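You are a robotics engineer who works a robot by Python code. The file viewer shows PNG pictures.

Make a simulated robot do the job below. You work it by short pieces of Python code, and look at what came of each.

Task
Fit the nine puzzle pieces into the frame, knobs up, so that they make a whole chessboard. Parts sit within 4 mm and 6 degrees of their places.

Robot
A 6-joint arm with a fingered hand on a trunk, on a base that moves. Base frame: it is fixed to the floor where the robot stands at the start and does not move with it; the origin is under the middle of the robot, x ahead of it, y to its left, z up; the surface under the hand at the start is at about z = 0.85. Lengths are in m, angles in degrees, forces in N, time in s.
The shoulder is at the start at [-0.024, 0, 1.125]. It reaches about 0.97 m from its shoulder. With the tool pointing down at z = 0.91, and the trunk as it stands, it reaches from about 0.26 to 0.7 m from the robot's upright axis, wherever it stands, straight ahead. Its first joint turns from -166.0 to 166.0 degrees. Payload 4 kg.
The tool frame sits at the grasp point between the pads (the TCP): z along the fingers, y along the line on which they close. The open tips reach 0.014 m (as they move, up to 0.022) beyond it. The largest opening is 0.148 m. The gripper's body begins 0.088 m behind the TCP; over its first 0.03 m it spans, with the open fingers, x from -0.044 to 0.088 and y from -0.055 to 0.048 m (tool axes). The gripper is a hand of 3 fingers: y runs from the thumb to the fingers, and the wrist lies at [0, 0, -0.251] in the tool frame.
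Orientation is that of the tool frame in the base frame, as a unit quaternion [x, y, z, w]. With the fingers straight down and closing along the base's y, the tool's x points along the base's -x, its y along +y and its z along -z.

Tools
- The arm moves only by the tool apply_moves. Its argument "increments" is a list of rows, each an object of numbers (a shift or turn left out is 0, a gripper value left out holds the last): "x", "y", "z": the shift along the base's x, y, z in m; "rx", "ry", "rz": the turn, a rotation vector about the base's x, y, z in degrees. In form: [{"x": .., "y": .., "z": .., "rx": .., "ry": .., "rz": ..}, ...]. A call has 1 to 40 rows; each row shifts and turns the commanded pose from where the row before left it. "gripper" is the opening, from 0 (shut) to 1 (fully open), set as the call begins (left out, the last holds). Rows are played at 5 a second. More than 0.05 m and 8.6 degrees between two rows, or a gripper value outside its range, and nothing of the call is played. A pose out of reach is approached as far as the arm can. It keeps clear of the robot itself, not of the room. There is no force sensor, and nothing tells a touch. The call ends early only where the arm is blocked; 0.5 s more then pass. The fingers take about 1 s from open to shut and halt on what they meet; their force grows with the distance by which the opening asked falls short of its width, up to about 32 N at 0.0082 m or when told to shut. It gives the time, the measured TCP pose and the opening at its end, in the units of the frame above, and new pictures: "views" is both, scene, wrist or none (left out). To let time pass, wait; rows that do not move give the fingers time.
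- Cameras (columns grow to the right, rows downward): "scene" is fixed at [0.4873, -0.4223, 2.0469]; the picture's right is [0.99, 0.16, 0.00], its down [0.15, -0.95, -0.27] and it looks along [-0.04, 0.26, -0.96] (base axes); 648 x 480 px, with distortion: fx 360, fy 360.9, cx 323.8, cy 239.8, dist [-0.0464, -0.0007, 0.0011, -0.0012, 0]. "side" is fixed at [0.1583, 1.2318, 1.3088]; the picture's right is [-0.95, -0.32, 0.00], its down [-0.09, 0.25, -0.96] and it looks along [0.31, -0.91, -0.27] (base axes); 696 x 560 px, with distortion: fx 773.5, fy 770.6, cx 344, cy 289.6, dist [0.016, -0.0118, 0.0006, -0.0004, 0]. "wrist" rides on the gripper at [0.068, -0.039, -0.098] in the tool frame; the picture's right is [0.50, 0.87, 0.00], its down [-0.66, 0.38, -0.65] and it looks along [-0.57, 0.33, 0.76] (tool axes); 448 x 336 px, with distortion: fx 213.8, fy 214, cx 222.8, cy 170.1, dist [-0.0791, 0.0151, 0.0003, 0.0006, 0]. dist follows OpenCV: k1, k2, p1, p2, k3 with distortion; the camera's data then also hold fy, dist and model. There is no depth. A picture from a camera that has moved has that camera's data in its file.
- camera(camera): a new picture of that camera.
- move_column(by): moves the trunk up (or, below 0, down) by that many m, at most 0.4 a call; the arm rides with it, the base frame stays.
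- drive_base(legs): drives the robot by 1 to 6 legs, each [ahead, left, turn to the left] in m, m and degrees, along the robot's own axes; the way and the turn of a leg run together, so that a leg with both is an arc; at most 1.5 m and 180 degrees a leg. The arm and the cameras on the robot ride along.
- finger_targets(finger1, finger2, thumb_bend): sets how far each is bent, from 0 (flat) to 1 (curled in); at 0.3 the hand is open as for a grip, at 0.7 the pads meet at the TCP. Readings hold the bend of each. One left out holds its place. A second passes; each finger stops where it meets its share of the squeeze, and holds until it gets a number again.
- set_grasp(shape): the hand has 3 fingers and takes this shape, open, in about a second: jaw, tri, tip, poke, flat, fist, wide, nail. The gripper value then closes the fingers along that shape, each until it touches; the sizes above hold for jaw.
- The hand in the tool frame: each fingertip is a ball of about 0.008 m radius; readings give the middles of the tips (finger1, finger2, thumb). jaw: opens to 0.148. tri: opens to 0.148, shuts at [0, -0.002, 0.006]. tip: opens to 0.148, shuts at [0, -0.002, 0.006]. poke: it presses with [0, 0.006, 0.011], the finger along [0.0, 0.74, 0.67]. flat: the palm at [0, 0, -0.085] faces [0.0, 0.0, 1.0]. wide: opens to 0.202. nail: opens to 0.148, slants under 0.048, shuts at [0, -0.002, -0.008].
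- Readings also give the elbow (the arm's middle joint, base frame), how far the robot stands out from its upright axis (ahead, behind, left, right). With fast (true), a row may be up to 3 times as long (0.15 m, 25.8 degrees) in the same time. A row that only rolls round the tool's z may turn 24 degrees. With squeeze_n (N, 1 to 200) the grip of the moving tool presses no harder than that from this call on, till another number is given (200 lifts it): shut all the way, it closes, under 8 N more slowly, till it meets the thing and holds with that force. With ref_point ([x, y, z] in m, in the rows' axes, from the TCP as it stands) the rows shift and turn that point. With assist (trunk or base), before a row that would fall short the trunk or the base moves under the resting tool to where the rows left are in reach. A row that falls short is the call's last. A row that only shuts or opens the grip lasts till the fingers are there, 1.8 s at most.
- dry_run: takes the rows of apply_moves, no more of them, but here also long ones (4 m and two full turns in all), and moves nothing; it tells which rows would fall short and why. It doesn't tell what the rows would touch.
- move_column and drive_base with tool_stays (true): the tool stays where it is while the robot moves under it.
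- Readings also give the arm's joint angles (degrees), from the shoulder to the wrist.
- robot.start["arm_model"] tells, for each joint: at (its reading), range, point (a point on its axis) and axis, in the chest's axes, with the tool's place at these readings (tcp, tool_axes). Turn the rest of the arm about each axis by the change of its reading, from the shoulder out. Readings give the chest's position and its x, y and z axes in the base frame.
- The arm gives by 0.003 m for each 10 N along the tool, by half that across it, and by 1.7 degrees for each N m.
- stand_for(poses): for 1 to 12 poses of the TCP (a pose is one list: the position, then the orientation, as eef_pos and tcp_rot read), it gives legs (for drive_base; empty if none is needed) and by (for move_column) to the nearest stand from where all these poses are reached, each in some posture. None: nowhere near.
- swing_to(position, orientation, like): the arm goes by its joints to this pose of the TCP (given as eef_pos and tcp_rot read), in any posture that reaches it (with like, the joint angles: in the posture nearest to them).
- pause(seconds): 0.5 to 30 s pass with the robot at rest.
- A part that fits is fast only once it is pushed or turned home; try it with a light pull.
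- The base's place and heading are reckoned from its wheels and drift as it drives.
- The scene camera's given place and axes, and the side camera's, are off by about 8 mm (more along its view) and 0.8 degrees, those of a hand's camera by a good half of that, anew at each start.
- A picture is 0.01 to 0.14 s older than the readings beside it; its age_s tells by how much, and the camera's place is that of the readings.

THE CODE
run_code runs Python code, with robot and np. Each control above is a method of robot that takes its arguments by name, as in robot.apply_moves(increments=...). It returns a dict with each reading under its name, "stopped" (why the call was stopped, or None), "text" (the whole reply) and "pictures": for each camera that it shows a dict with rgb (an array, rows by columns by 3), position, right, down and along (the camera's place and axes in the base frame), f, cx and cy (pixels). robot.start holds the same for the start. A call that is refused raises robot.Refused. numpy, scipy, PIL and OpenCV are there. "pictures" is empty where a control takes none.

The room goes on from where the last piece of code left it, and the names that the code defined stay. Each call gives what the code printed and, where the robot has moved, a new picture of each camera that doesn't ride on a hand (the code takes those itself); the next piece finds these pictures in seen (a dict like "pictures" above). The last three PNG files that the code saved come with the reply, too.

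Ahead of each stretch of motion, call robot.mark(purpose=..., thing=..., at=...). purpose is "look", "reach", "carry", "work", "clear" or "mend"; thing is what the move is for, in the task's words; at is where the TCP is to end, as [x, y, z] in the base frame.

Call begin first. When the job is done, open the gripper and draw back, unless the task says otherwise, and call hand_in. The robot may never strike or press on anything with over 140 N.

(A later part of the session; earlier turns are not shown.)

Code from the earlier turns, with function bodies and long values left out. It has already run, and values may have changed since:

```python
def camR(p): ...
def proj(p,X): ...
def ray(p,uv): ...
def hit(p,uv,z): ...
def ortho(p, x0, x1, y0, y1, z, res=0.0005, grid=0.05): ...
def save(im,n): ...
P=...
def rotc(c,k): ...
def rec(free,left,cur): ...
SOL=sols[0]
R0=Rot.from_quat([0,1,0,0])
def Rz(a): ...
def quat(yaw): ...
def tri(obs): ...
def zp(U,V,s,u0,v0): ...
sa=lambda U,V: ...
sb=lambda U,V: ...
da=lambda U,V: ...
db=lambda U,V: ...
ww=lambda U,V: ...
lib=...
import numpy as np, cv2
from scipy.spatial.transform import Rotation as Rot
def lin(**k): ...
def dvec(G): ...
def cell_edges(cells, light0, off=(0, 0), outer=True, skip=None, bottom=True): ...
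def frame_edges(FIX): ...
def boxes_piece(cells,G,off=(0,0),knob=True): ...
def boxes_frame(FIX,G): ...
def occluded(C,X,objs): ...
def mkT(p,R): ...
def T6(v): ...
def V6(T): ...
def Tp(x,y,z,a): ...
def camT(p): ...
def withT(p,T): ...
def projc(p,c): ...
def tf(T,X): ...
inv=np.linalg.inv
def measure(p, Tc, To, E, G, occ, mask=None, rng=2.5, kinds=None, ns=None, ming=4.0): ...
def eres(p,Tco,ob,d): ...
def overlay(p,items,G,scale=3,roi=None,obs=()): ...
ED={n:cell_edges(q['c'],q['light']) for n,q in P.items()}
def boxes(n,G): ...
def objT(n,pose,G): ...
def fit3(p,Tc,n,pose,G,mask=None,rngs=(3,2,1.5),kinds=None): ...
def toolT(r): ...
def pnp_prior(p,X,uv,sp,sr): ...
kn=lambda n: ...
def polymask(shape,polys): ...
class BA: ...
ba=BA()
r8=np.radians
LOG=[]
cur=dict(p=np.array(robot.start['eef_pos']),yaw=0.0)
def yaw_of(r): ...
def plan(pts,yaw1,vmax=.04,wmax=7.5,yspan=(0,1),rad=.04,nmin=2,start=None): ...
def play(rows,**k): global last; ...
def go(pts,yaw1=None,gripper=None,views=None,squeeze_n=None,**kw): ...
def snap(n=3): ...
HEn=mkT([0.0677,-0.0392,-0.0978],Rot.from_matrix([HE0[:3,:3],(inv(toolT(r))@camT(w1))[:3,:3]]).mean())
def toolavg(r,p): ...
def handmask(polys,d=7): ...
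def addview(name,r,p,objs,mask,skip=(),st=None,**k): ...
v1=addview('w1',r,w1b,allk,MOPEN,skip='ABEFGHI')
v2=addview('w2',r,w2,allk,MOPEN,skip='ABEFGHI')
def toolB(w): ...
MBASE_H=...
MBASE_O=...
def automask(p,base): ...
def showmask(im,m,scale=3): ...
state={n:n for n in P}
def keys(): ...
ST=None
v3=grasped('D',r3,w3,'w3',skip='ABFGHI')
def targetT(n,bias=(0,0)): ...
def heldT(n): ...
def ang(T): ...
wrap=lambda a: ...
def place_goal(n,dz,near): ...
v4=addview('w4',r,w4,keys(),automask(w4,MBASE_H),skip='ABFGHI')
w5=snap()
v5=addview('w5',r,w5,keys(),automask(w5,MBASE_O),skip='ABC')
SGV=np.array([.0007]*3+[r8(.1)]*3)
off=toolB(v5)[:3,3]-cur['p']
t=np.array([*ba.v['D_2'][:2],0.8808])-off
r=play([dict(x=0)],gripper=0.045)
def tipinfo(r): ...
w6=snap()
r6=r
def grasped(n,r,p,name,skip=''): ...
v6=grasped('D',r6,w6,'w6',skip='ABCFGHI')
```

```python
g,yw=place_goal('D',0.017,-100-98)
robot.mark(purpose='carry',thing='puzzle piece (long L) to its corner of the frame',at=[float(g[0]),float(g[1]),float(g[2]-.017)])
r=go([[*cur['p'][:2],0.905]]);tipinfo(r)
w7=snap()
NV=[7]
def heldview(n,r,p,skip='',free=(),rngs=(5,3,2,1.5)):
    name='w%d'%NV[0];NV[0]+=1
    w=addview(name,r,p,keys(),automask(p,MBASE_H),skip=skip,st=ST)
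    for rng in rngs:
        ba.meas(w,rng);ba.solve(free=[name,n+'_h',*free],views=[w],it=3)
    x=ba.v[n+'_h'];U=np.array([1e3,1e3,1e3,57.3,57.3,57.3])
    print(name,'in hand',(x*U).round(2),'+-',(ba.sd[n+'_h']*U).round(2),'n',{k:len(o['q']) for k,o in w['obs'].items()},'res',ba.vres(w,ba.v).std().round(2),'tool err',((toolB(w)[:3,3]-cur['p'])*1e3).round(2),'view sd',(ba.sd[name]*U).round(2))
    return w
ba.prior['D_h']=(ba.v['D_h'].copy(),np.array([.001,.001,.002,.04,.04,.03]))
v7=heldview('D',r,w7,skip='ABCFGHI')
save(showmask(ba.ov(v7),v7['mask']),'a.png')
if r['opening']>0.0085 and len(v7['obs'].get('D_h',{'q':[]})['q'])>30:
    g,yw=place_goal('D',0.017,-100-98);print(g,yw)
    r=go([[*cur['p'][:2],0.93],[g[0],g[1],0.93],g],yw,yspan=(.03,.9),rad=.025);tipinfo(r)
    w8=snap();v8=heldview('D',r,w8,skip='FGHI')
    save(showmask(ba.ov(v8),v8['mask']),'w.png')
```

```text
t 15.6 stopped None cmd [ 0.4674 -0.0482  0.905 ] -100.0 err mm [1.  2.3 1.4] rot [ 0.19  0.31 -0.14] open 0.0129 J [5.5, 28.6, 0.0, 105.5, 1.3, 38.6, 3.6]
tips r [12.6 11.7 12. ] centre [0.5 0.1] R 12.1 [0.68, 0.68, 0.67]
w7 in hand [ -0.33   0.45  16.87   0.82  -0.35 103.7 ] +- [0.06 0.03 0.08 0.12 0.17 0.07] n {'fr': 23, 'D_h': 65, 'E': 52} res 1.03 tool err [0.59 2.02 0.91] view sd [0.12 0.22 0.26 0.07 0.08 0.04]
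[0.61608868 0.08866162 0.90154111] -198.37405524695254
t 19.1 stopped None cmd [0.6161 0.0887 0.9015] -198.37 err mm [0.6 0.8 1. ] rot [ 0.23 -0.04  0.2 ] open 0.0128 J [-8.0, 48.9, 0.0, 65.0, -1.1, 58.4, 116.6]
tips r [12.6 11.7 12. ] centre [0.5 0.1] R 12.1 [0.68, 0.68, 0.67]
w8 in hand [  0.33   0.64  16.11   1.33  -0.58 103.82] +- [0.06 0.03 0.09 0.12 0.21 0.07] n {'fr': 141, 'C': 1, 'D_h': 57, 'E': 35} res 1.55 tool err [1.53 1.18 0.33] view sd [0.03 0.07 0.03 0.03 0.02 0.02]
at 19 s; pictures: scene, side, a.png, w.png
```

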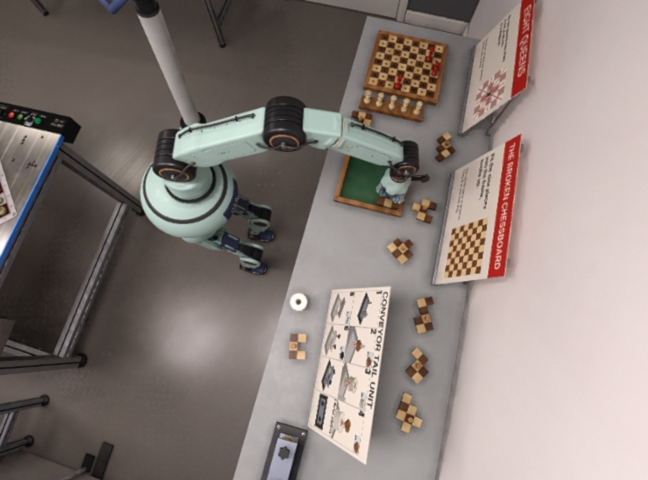

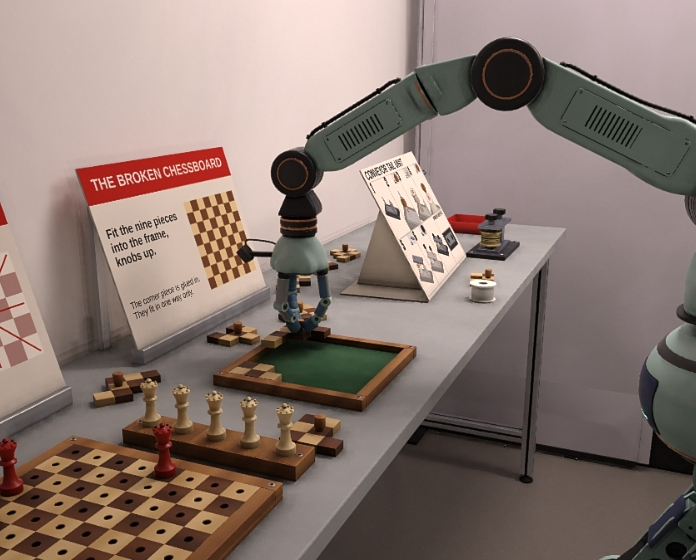

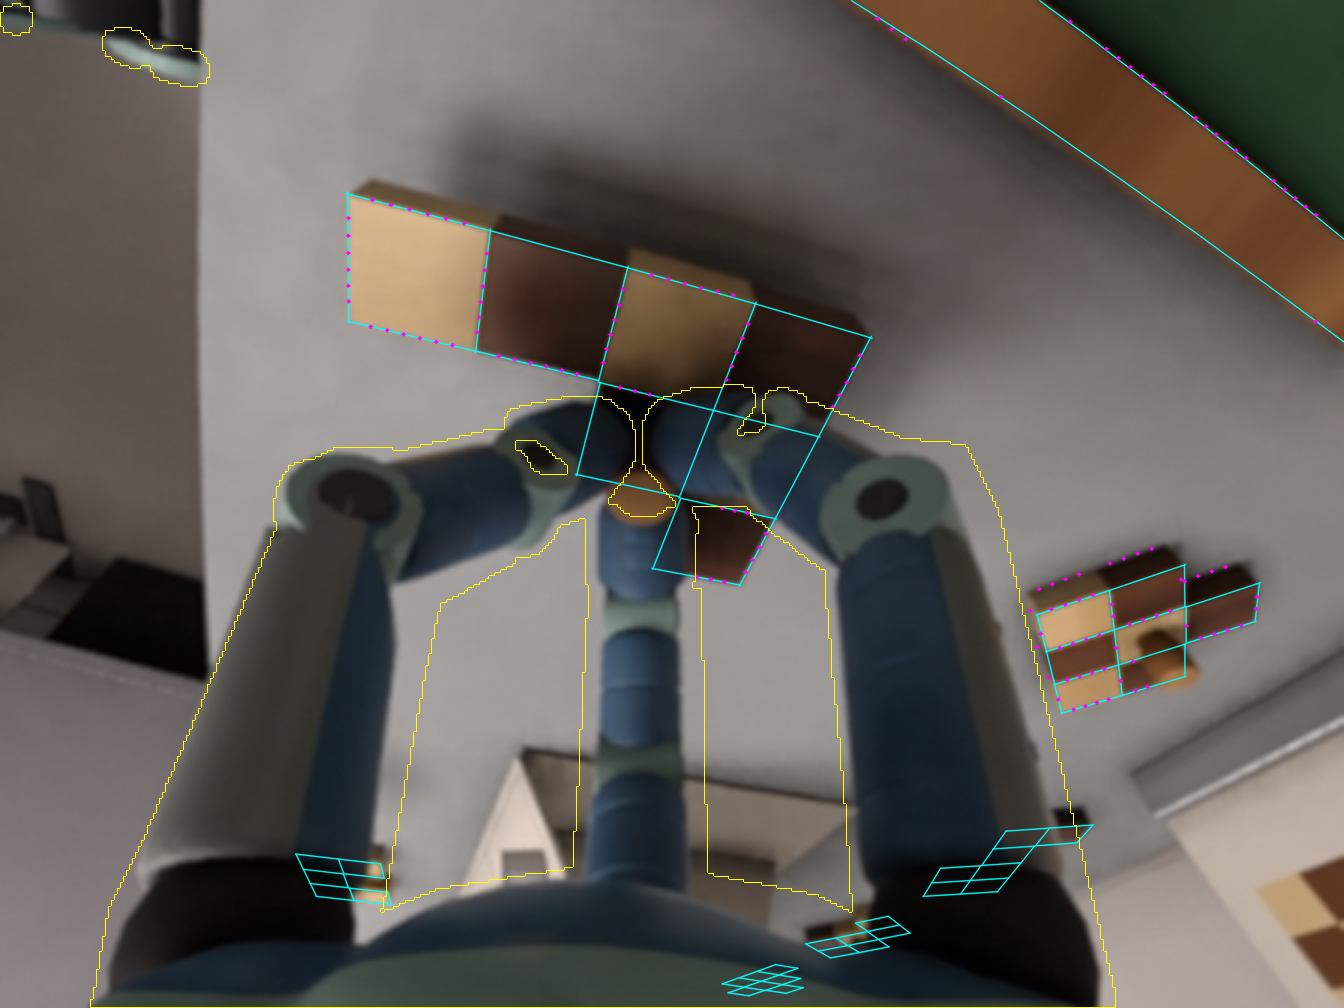

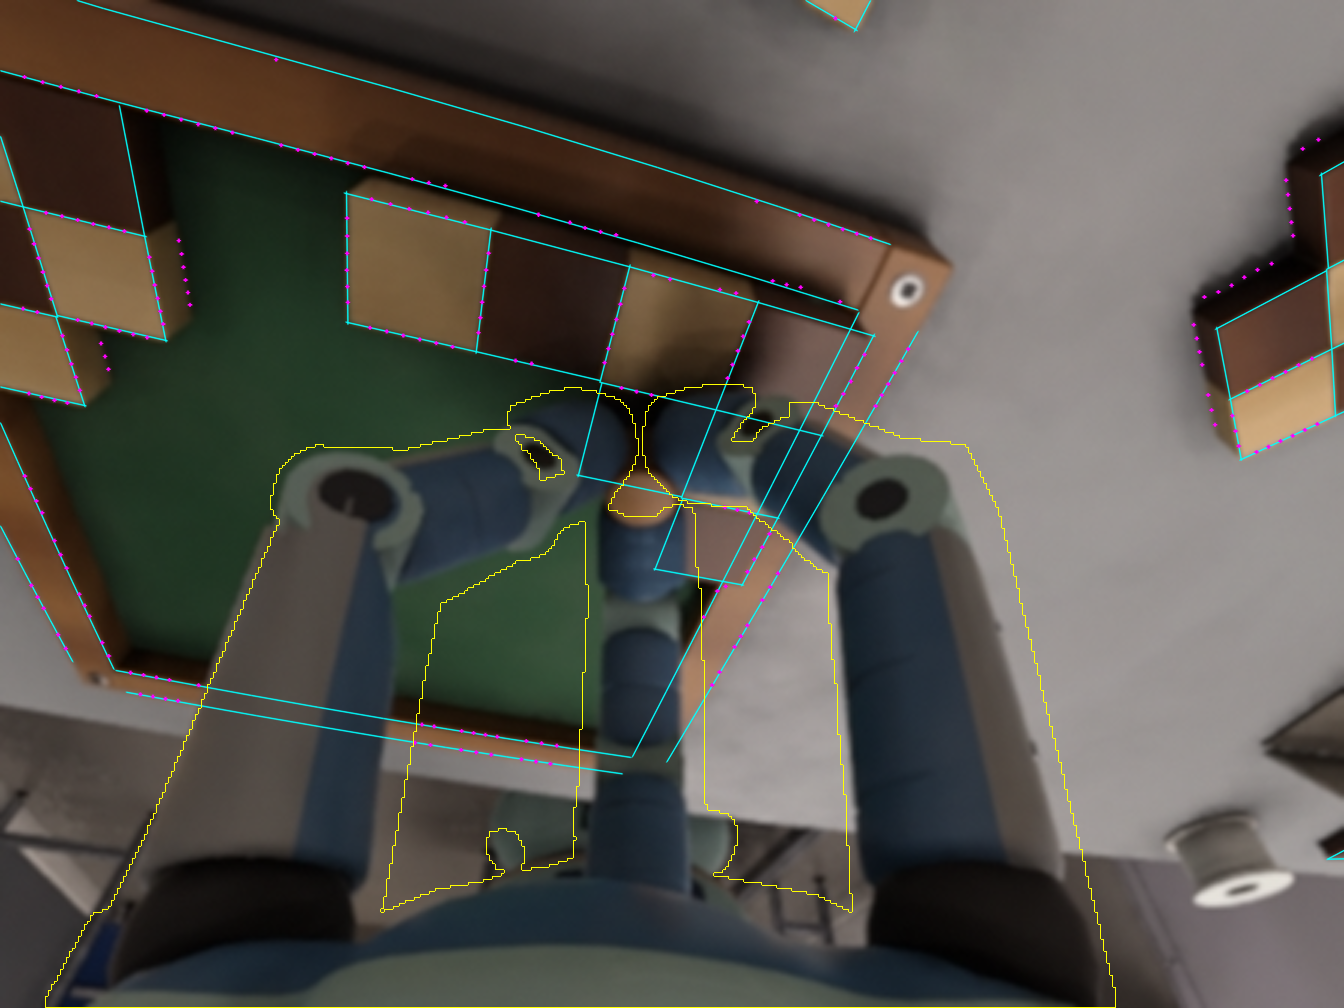

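```python
lib=lib.replace("img=p['rgb'].astype(np.float32);H,W","img=p['rgb'].astype(np.float32);gam=GAM;H,W")
lib=lib.replace("        sl=slice(max(0,i-8),i+9);","""        if gam!=1:
            pl=(np.clip(pr,1,255)/128)**gam;g=gaussian_filter1d(pl,2.0,axis=0,order=1,mode='nearest');m0=sgn[i]
            dirn=g[i]/np.linalg.norm(g[i])
            if kind=='fout' or (kind in('top','bot') and li): dirn=-np.array([1,0,-1.])
            sgn=g@dirn;lo=max(1,i-4);i=lo+np.argmax(sgn[lo:i+5])
            if sgn[i]<=0: continue
            sgn=sgn*m0/sgn[i]
        sl=slice(max(0,i-8),i+9);""")
exec(lib)
import copy,time
v6['objs']=[k if k!='D_g' else 'D_h' for k in v6['objs']];v6['kinds']={}
bak=copy.deepcopy(ba.v)
U6=np.array([1e3,1e3,1e3,57.3,57.3,57.3])
for c in('scene','side','wrist'): ba.prior['bias_'+c]=(np.zeros(6),np.ones(6)*.3)
for GAM in(1,1.6,2.2):
    t0=time.time();ba.v=copy.deepcopy(bak)
    for rng in(2,1.5):
        for w in ba.views: ba.meas(w,rng)
        ba.solve(it=3)
    print('GAM',GAM,time.time()-t0);ba.show(['c','h','a','b','zf','fl','he','bias_wrist','bias_scene','bias_side','fr'])
    print([float(np.median(np.abs(ba.vres(w,ba.v))).round(2)) for w in ba.views])
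    print('all',(ba.v['D_h']*U6).round(2));keep=copy.deepcopy(ba.v)
    for w in(v6,v7,v8):
        ba.solve(free=['D_h'],views=[w]);print((ba.v['D_h']*U6).round(2))
    ba.v=keep
```

```text
GAM 1 6.9763782024383545
c [0.46] +- [0.03]
h [11.26] +- [0.1]
a [104.56] +- [0.09]
b [120.01] +- [0.1]
zf [-0.33] +- [0.06]
fl [6.09] +- [0.07]
he [ 5.64  0.27 -8.61  1.47  6.83  3.69] +- [0.39 1.11 1.28 0.67 1.44 1.64]
bias_wrist [ 144.23  273.6    74.68 -176.17 -123.58  288.95] +- [10.83 29.09 38.31 35.4  58.5  46.8 ]
bias_scene [138.47  41.86  73.1  100.31  -4.34 125.77] +- [19.83 37.54 50.5  44.61 55.12 92.07]
bias_side [ 33.26  74.7  131.07 -88.74 -75.76  86.53] +- [21.78 39.69 50.53 54.15 85.56 70.07]
fr [556.22 158.32 -82.01] +- [0.46 0.31 2.03]
[0.34, 0.35, 0.38, 0.24, 0.39, 0.36, 0.51, 0.41, 0.43, 0.38, 0.47, 0.5]
all [ -0.07   0.38  16.76   0.86  -0.64 103.79]
[ -0.11   0.37  16.84   0.65  -0.6  103.88]
[ -0.23   0.32  16.89   0.79  -0.36 103.68]
[  0.31   0.5   16.32   1.38  -1.03 103.77]
GAM 1.6 6.447105169296265
c [0.53] +- [0.03]
h [11.32] +- [0.1]
a [104.64] +- [0.09]
b [120.02] +- [0.1]
zf [-0.25] +- [0.06]
fl [6.18] +- [0.07]
he [ 5.76  0.36 -8.53  1.88  6.68  3.71] +- [0.39 1.11 1.28 0.67 1.44 1.64]
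bias_wrist [-29.05 209.83 -14.53  52.66  17.5  106.61] +- [10.84 28.93 37.79 35.33 61.15 46.95]
bias_scene [ 23.11   6.89 -51.11 234.75 -78.95  -0.77] +- [19.94 37.31 50.32 44.94 58.91 92.44]
bias_side [-48.9   29.1   38.7   21.14  85.54 -26.  ] +- [21.92 39.94 50.58 53.28 97.56 70.4 ]
fr [556.09 158.25 -81.84] +- [0.46 0.31 2.03]
[0.43, 0.39, 0.41, 0.24, 0.38, 0.34, 0.54, 0.54, 0.39, 0.36, 0.4, 0.43]
all [ -0.06   0.52  16.77   0.86  -0.72 103.8 ]
[ -0.11   0.51  16.84   0.7   -0.71 103.9 ]
[ -0.17   0.44  16.78   0.89  -0.53 103.69]
[  0.24   0.61  16.48   1.13  -1.08 103.78]
GAM 2.2 7.858288764953613
c [0.58] +- [0.03]
h [11.36] +- [0.11]
a [104.7] +- [0.09]
b [120.02] +- [0.1]
zf [-0.15] +- [0.07]
fl [6.23] +- [0.07]
he [ 5.82  0.44 -8.44  2.38  6.62  3.58] +- [0.39 1.11 1.28 0.67 1.44 1.64]
bias_wrist [-175.39  140.89  -89.63  225.38  201.38  -72.61] +- [10.96 29.15 38.13 35.65 63.27 47.15]
bias_scene [ -68.62  -55.02 -131.97  350.51  -87.13 -107.18] +- [20.16 37.34 50.56 45.31 62.24 92.69]
bias_side [-118.84   -5.61   -9.23   93.68  193.56 -147.16] +- [ 22.21  41.01  51.07  53.11 102.61  70.99]
fr [556.02 158.21 -81.62] +- [0.46 0.32 2.03]
[0.52, 0.45, 0.48, 0.29, 0.38, 0.54, 0.61, 0.65, 0.45, 0.41, 0.48, 0.59]
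all [ -0.1    0.59  16.78   0.88  -0.77 103.8 ]
[ -0.14   0.59  16.87   0.73  -0.78 103.92]
[ -0.17   0.52  16.73   0.97  -0.64 103.7 ]
[  0.2    0.66  16.54   1.09  -1.22 103.76]
at 19 s; pictures: none, as the robot has not moved
```

```python
GAM=1.5
for c in('scene','side','wrist'): ba.prior['bias_'+c]=(np.zeros(6),np.ones(6)*.15)
for rng in(2,1.5):
    for w in ba.views: ba.meas(w,rng)
    ba.solve(it=3)
BIAS={n:np.zeros(2) for n in P}
BIAS['D']=np.array([.0003,-.0003])
def perr(n,w):
    Tt=targetT(n,BIAS[n]);Tn=ba.obj(state[n],w=w)
    e=Tn[:3,3]-Tt[:3,3];ey=wrap(ang(Tn)-ang(Tt));tilt=Tn[:3,2]
    cs=np.array([[(i+a)*.026,(j+b)*.026,-.0115] for i,j in P[n]['c'] for a in(-.48,.48) for b in(-.48,.48)])
    dc=tf(Tn,cs)-tf(Tt,cs)
    print(n,'err mm',(e*1e3).round(2),'yaw',round(ey,2),'tilt',np.degrees(tilt[:2]).round(2),'worst corner',(np.abs(dc[:,:2]).max(0)*1e3).round(2),'z range',(dc[:,2].min()*1e3).round(1),(dc[:,2].max()*1e3).round(1))
    return e,ey,dc
def resplot(w,scale=3,roi=None):
    im=ba.ov(w,scale,roi);u0,v0=(roi or(0,0))[:2];d=dvec(ba.G());Ti=inv(ba.cam(w))
    for k,ob in w['obs'].items():
        e=eres(w['p'],Ti@ba.obj(k,w=w),ob,d)
        for q,n,x in zip(ob['q'],ob['n'],e):
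            a=(q-[u0,v0]+.5)*scale-.5;cv2.line(im,tuple(a.round().astype(int)),tuple((a-n*x*40).round().astype(int)),(255,255,255),1,cv2.LINE_AA)
    return im
save(resplot(v8),'a.png')
e,ey,dc=perr('D',v8)
t=cur['p']+[-e[0],-e[1],0.0140-dc[:,2].min()]
r=go([t],cur['yaw']-ey)
w9=snap();v9=heldview('D',r,w9,skip='FGHI')
ba.solve(free=['D_h',v9['name']],views=[v6,v7,v8,v9])
e,ey,dc=perr('D',v9)
save(resplot(v9),'w.png')
```

```text
D err mm [ 1.64  1.32 17.51] yaw 0.31 tilt [ 0.27 -1.2 ] worst corner [1.8  1.78] z range 16.5 18.8
t 19.8 stopped None cmd [0.6145 0.0873 0.8991] -198.68 err mm [2.2 1.2 1.5] rot [ 0.21 -0.15  0.04] open 0.0128 J [-7.9, 48.8, 0.0, 65.5, -1.1, 58.0, 117.0]
w9 in hand [  0.39   0.6   16.27   1.08  -1.05 103.8 ] +- [0.06 0.03 0.09 0.12 0.21 0.07] n {'fr': 143, 'D_h': 58, 'E': 35} res 1.65 tool err [2.33 0.93 1.36] view sd [0.03 0.07 0.03 0.03 0.02 0.02]
D err mm [ 0.84  0.03 15.76] yaw -0.19 tilt [ 0.3 -1.3] worst corner [0.99 0.43] z range 14.6 17.1
at 20 s; pictures: scene, side, a.png, w.png
```

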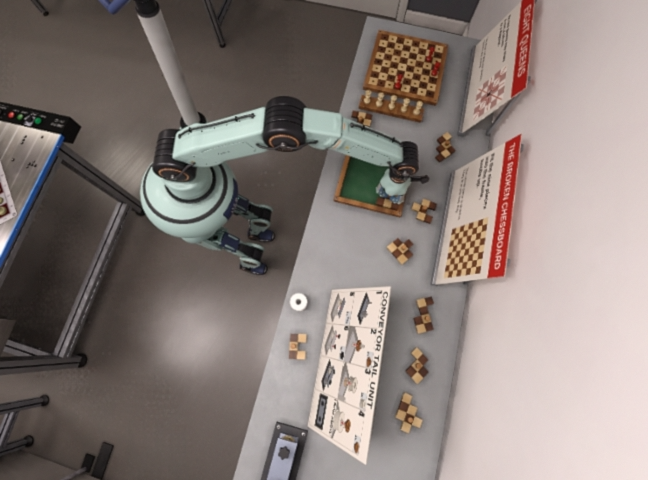

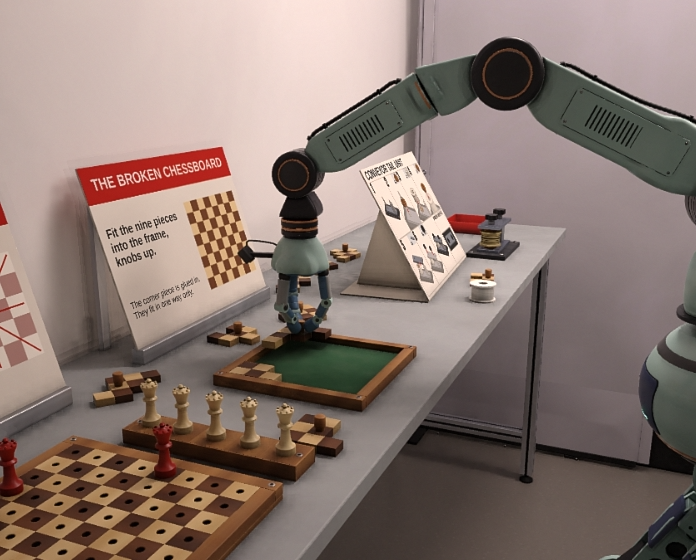

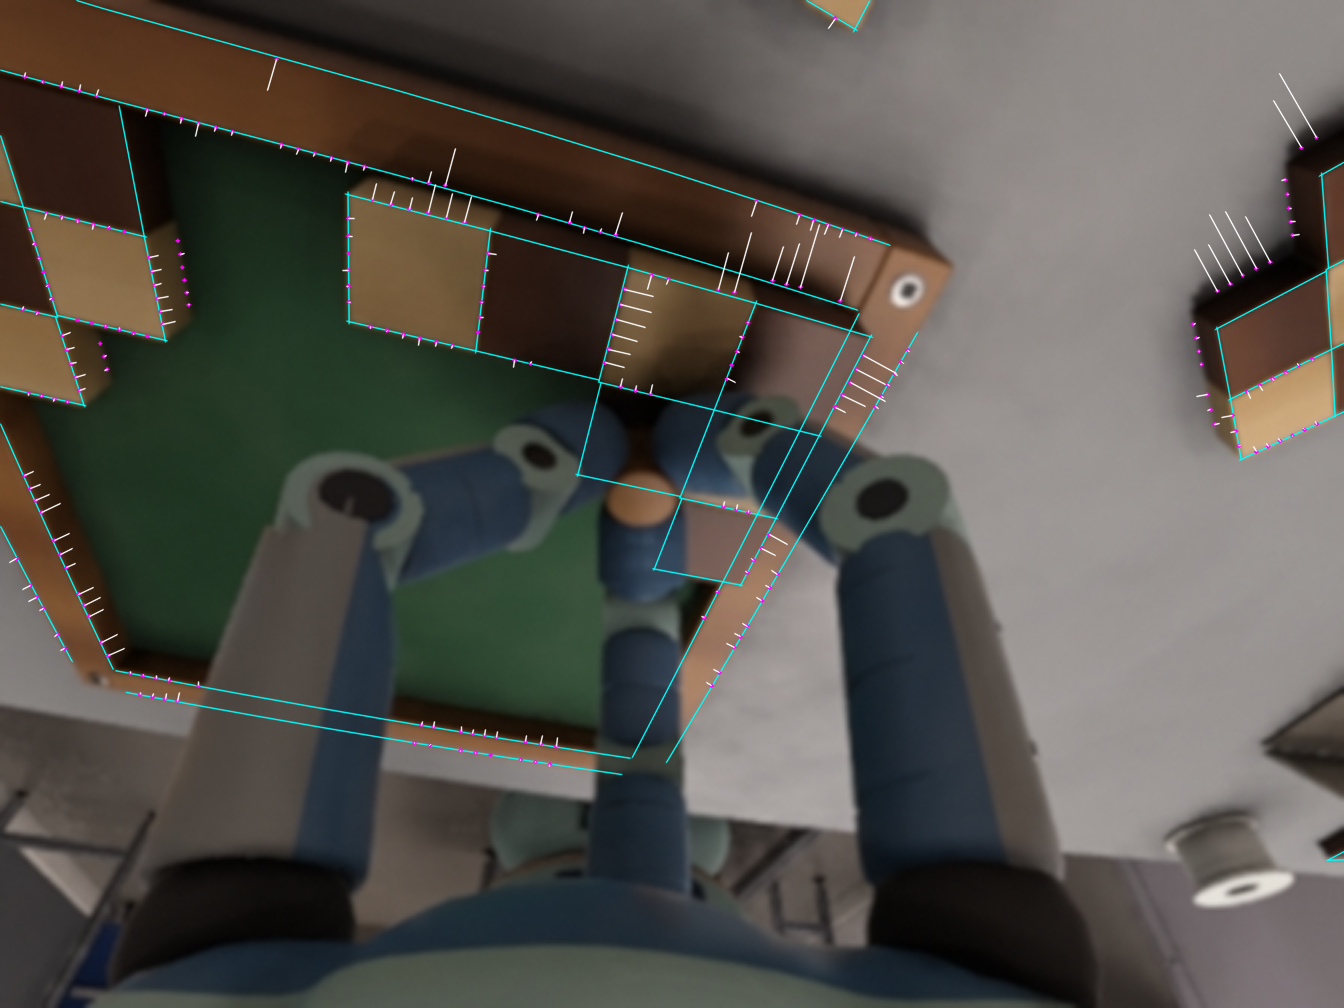

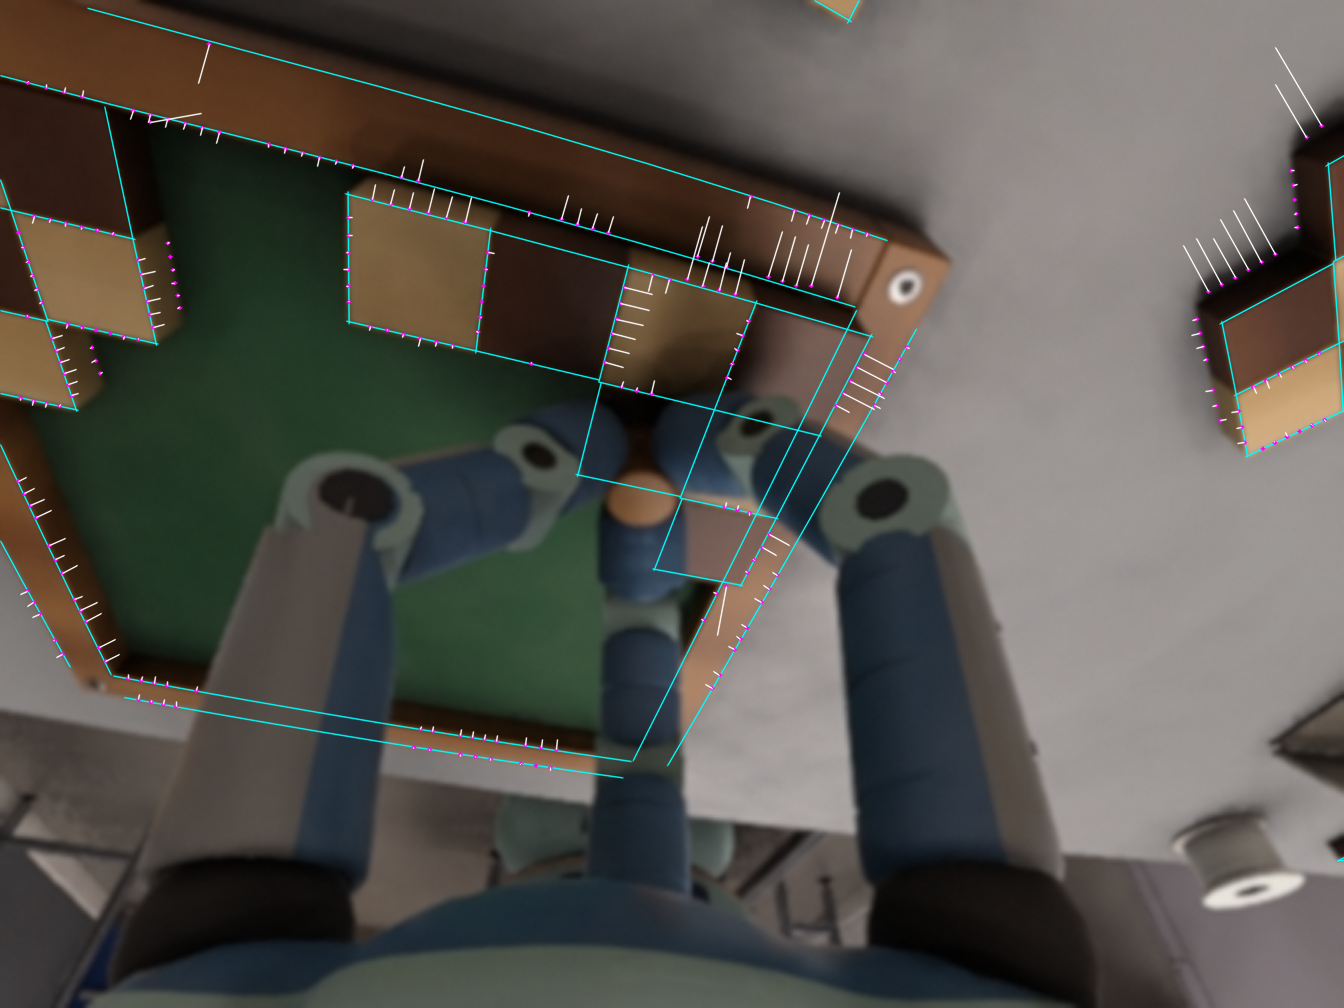

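```python
def quick(n,r,p,skip='',extra=()):
    name='w%d'%NV[0];NV[0]+=1
    w=addview(name,r,p,keys(),automask(p,MBASE_H),skip=skip,st=ST)
    for rng in (4,2.5,1.5):
        ba.meas(w,rng);ba.solve(free=[name],views=[w],it=3)
    print(name,'tool err',((toolB(w)[:3,3]-cur['p'])*1e3).round(2));perr(n,w);return w
va=quick('D',r,snap(),'FGHI')
r=robot.pause(seconds=0.6);print(r['time'],(np.array(r['eef_pos'])-cur['p'])*1e3,r['joint angles'])
vb=quick('D',r,snap(),'FGHI')
```

```text
w10 tool err [2.33 0.93 1.36]
D err mm [ 0.85  0.02 15.76] yaw -0.19 tilt [ 0.3  -1.31] worst corner [1.   0.43] z range 14.6 17.1
20.4 [2.14759936 1.15404703 1.63390014] [-7.9, 48.8, 0.0, 65.5, -1.1, 58.0, 117.0]
w11 tool err [2.27 0.98 1.1 ]
D err mm [ 0.78  0.07 15.5 ] yaw -0.15 tilt [ 0.3 -1.3] worst corner [0.88 0.45] z range 14.4 16.8
at 20 s; pictures: scene, side
```

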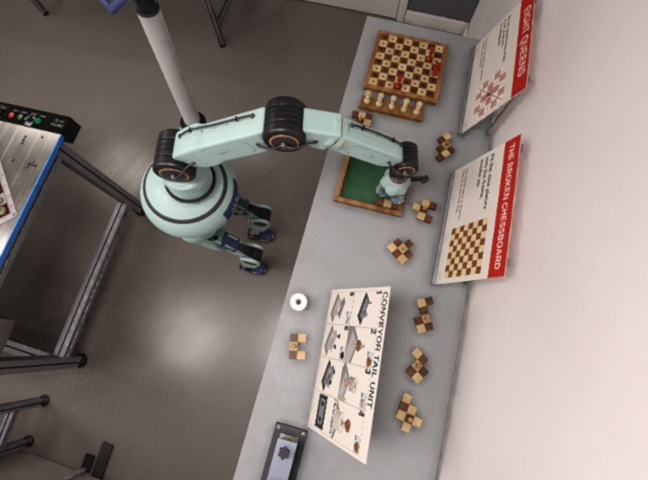

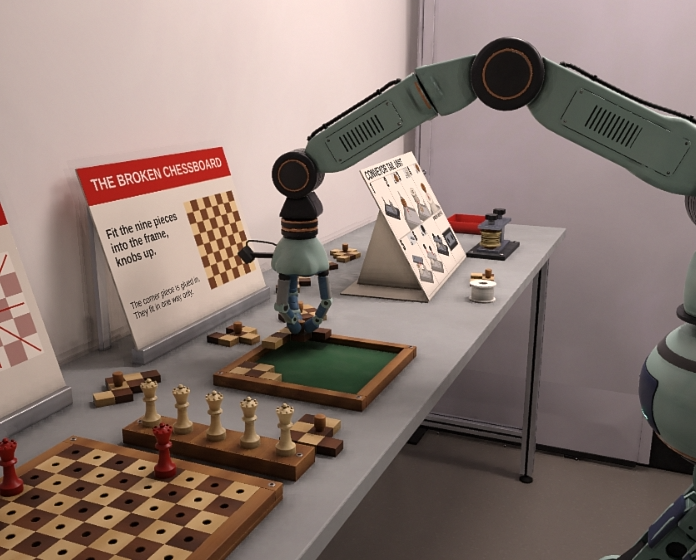

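```python
r=play([dict(x=-.0019,y=.0006,z=-.001,rz=.1),dict(z=-.003),dict(z=-.004),dict(z=-.003)])
vc=quick('D',r,snap(),'FGHI')
ba.solve(free=['D_h'],views=[vc]);print((ba.v['D_h']*U6).round(2));perr('D',vc)
save(resplot(vc),'w.png')
```

```text
t 21.6 stopped None cmd [0.6126 0.0879 0.8881] -198.58 err mm [1.1 0.2 0.8] rot [ 0.21 -0.15 -0.06] open 0.0129 J [-7.9, 49.4, 0.0, 66.5, -1.1, 56.5, 117.1]
w12 tool err [1.58 0.97 0.89]
D err mm [-1.81  0.65  4.29] yaw -0.18 tilt [ 0.31 -1.29] worst corner [2.   1.04] z range 3.2 5.6
[  0.29   0.64  16.28   0.64  -0.34 103.77]
D err mm [-1.59  0.45  4.72] yaw -0.2 tilt [-0.05 -0.92] worst corner [1.73 0.79] z range 4.1 5.7
at 22 s; pictures: scene, side, w.png
```

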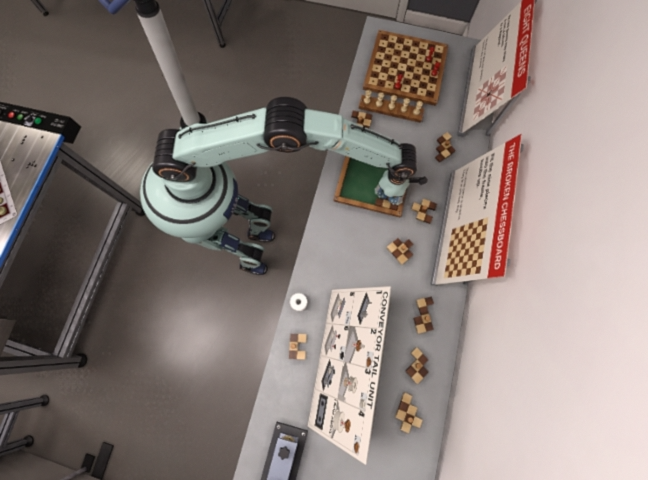

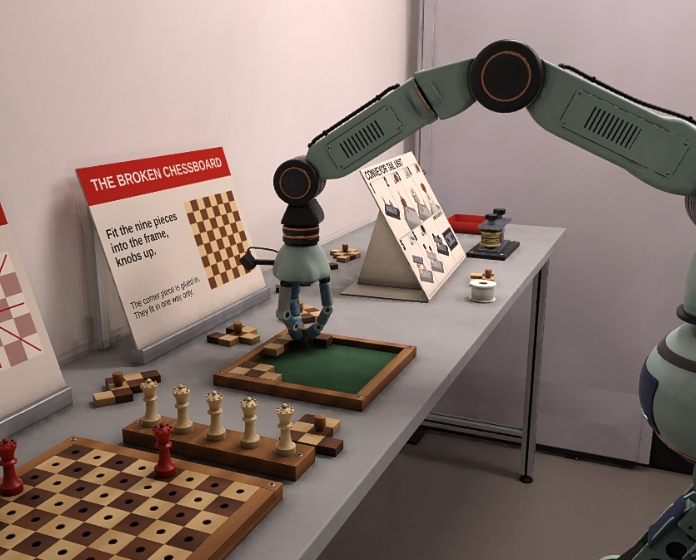

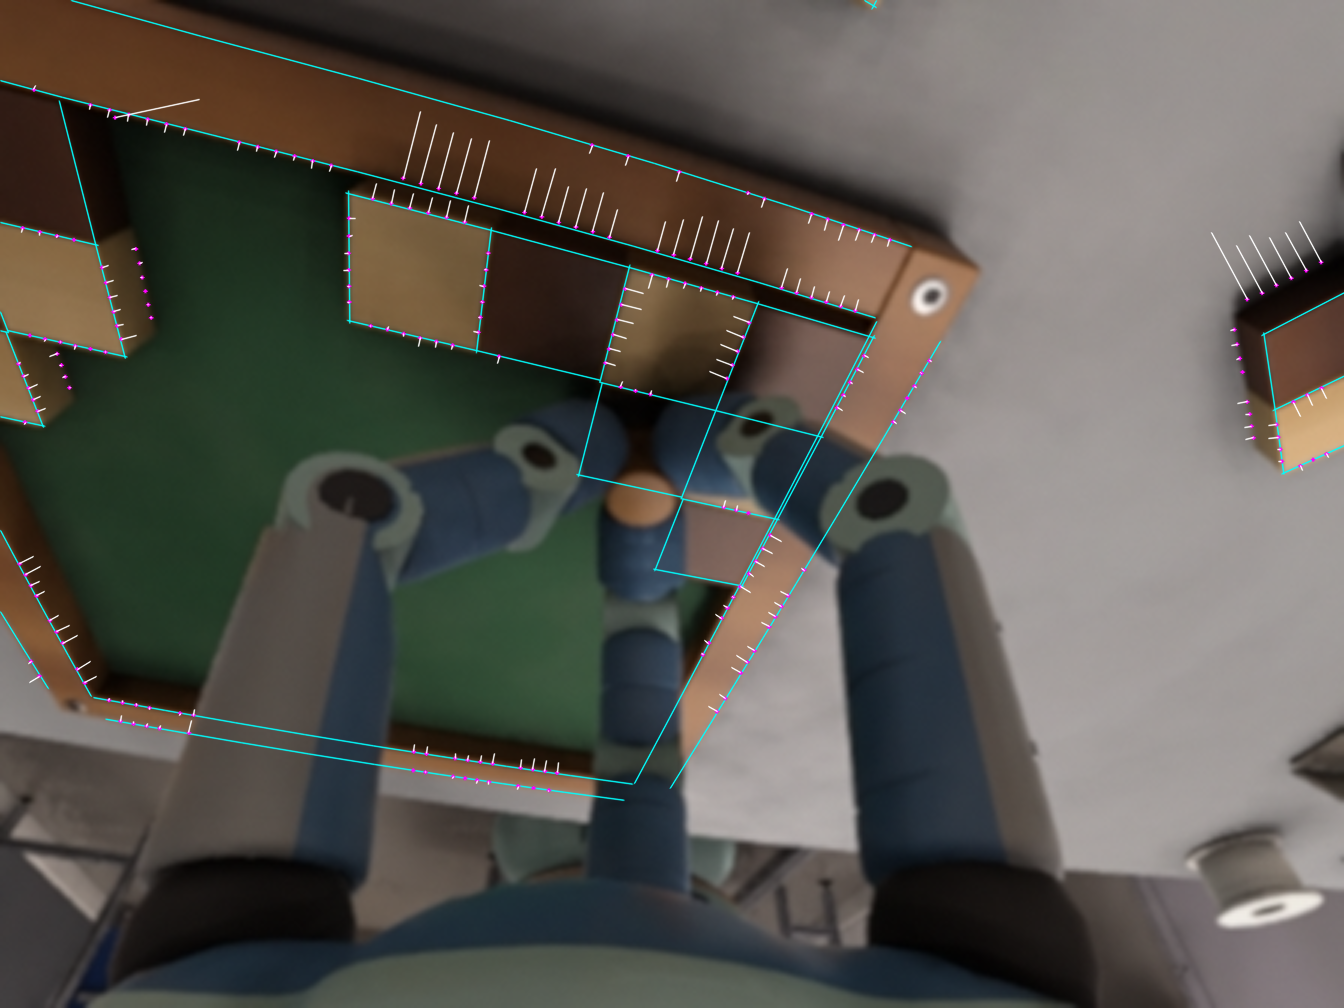

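```python
r=play([dict(x=.0015,y=-.0010,z=-.002,rz=.15),dict(x=.0010,y=-.0006,z=-.0015),dict(z=-.001)])
vd=quick('D',r,snap(),'FGHI')
ba.solve(free=['D_h'],views=[vd]);print((ba.v['D_h']*U6).round(2));perr('D',vd)
save(resplot(vd),'w.png')
```

```text
t 22.6 stopped None cmd [0.6151 0.0863 0.8836] -198.43 err mm [0.9 1.4 0.6] rot [ 0.21 -0.15 -0.21] open 0.013 J [-7.8, 50.2, 0.0, 65.7, -1.1, 56.5, 116.9]
w13 tool err [0.82 1.91 0.88]
D err mm [ 0.15 -0.21  0.21] yaw -0.16 tilt [-0.04 -0.89] worst corner [0.33 0.16] z range -0.4 1.2
[ -0.42   0.6   17.09   0.43   0.36 103.59]
D err mm [-0.51  0.05 -0.61] yaw -0.34 tilt [-0.65 -0.46] worst corner [0.62 0.39] z range -1.4 0.4
at 23 s; pictures: scene, side, w.png
```

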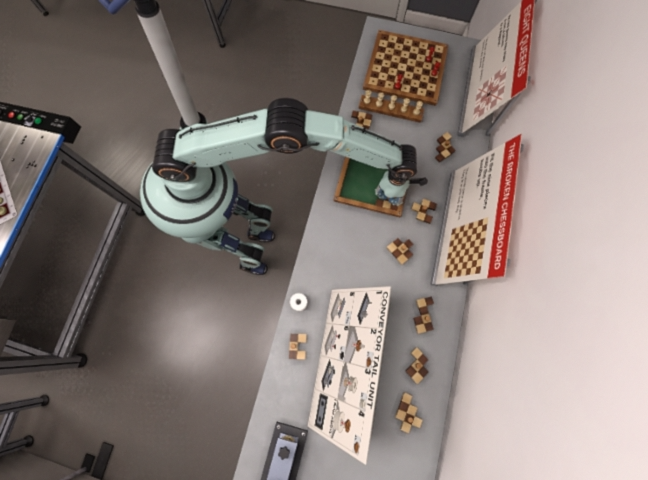

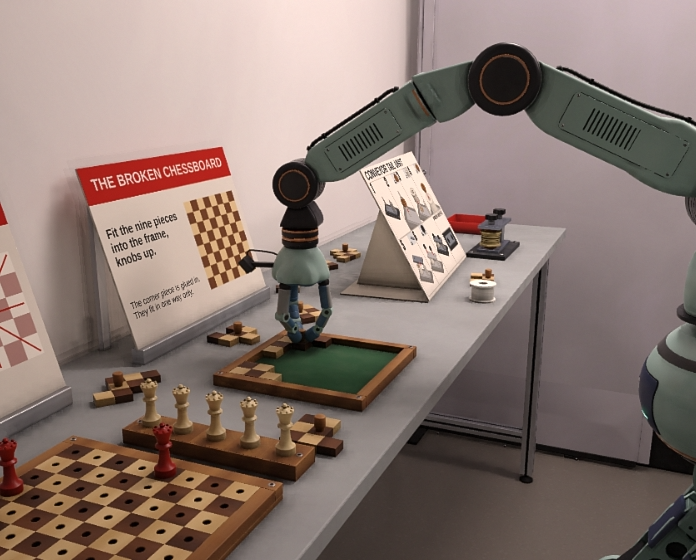

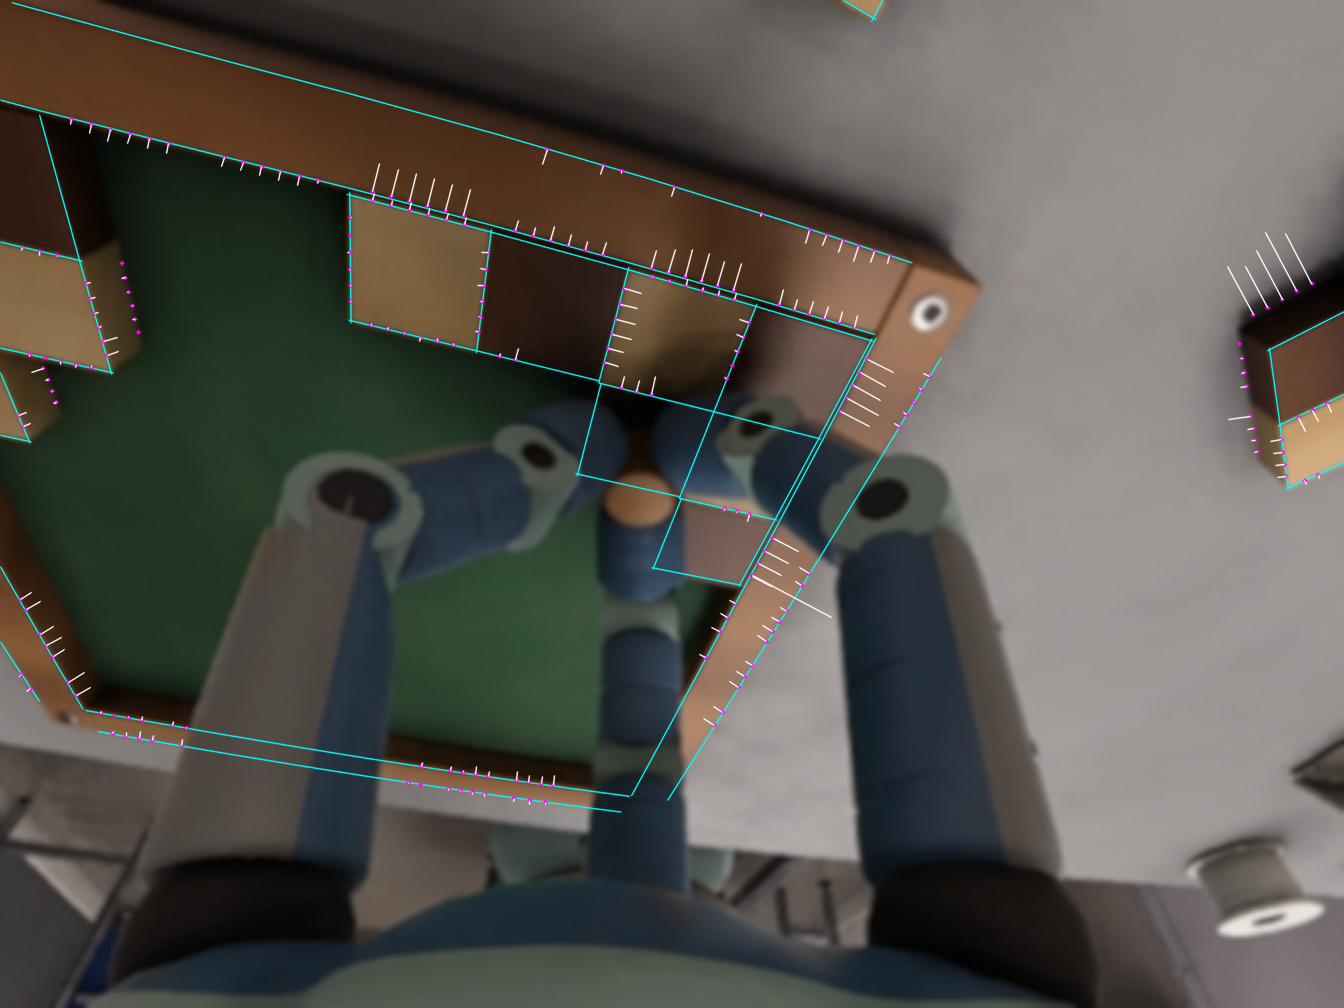

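```python
def released(n,r,p,skip=''):
    T=ba.obj(state[n],w=ba.views[-1]);ba.add(n+'_p',[T[0,3],T[1,3],r8(ang(T))],sg=np.array([.001,.001,.015]));state[n]=n+'_p'
    name='w%d'%NV[0];NV[0]+=1
    w=addview(name,r,p,keys(),automask(p,MBASE_O),skip=skip,st=ST)
    for rng in (4,2.5,1.5):
        ba.meas(w,rng);ba.solve(free=[name,n+'_p'],views=[w],it=3)
    return w
def offs(n):
    T=inv(ba.obj('fr'))@ba.obj(state[n]);k,i,j,_=SOL[n]
    return np.array([(T[0,3]-(i-3.5)*.026)*1e3,(T[1,3]-(j-3.5)*.026)*1e3,wrap(ang(T)-90*k)])
def report():
    print({n:offs(n).round(2).tolist() for n in P if state[n].endswith('_p')})
for w in ba.views[-5:]: w['sg']=2.0
robot.mark(purpose='clear',thing='puzzle piece (long L)',at=[float(cur['p'][0]),float(cur['p'][1]),0.93])
r=play([dict(x=0)],gripper=0.23)
ve=released('D',r,snap(),'FGHI');report()
save(resplot(ve),'a.png')
t=np.array([*ba.v['I'][:2],0.915])
robot.mark(purpose='reach',thing='puzzle piece (U) by its knob',at=[float(t[0]),float(t[1]),0.881])
pts=[[*cur['p'][:2],0.965],[0.42,-0.18,0.985],[t[0],t[1],0.985],t]
rows,Pp,Yy=plan(pts,-115,yspan=(.08,.8),rad=.05)
print(len(rows),robot.dry_run(increments=rows)['text'])
r=play(rows)
def hoverview(n,r,p,skip='',free=()):
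    name='w%d'%NV[0];NV[0]+=1
    w=addview(name,r,p,keys(),automask(p,MBASE_O),skip=skip,st=ST)
    old=ba.v[state[n]].copy()
    for rng in (6,4,2.5,1.5):
        ba.meas(w,rng);ba.solve(free=[name,state[n],*free],views=[v for v in ba.views if v is w or (state[n] in v.get('obs',{}))],it=3)
    T=toolB(w)
    print(name,n,'pose change',((ba.v[state[n]]-old)*[1e3,1e3,57.3]).round(2),'knob-tool',((ba.obj(state[n])[:3,3]-T[:3,3])*1e3).round(2),'tool err',((T[:3,3]-cur['p'])*1e3).round(2),'n',{k:len(o['q']) for k,o in w['obs'].items()},'res',ba.vres(w,ba.v).std().round(2))
    return w
vh=hoverview('I',r,snap(),skip=['A','B','C','E','F','G','H','D_p','fr'])
save(resplot(vh),'w.png')
```

```text
t 23.7 stopped None cmd [0.6151 0.0863 0.8836] -198.43 err mm [ 0.5  1.  -0.6] rot [ 0.21 -0.15 -0.21] open 0.0335 J [-7.8, 50.2, 0.0, 65.7, -1.1, 56.3, 116.9]
{'D': [0.64, -0.62, 0.39]}
21 every row is in reach
fingertips at the last pose, as now bent (base frame): [[0.406, -0.444, 0.91], [0.389, -0.483, 0.91], [0.364, -0.447, 0.91]]
t 28.4 stopped None cmd [ 0.3854 -0.4582  0.915 ] -115.0 err mm [2.7 1.5 1. ] rot [-0.12  0.19 -0.32] open 0.0337 J [48.5, 45.1, 0.0, 75.3, 6.8, 54.7, -27.0]
w15 I pose change [-0.03  0.03 -0.16] knob-tool [ -2.56  -2.09 -53.53] tool err [2.53 2.12 0.31] n {'I': 76} res 0.71
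at 28 s; pictures: scene, side, a.png, w.png
```

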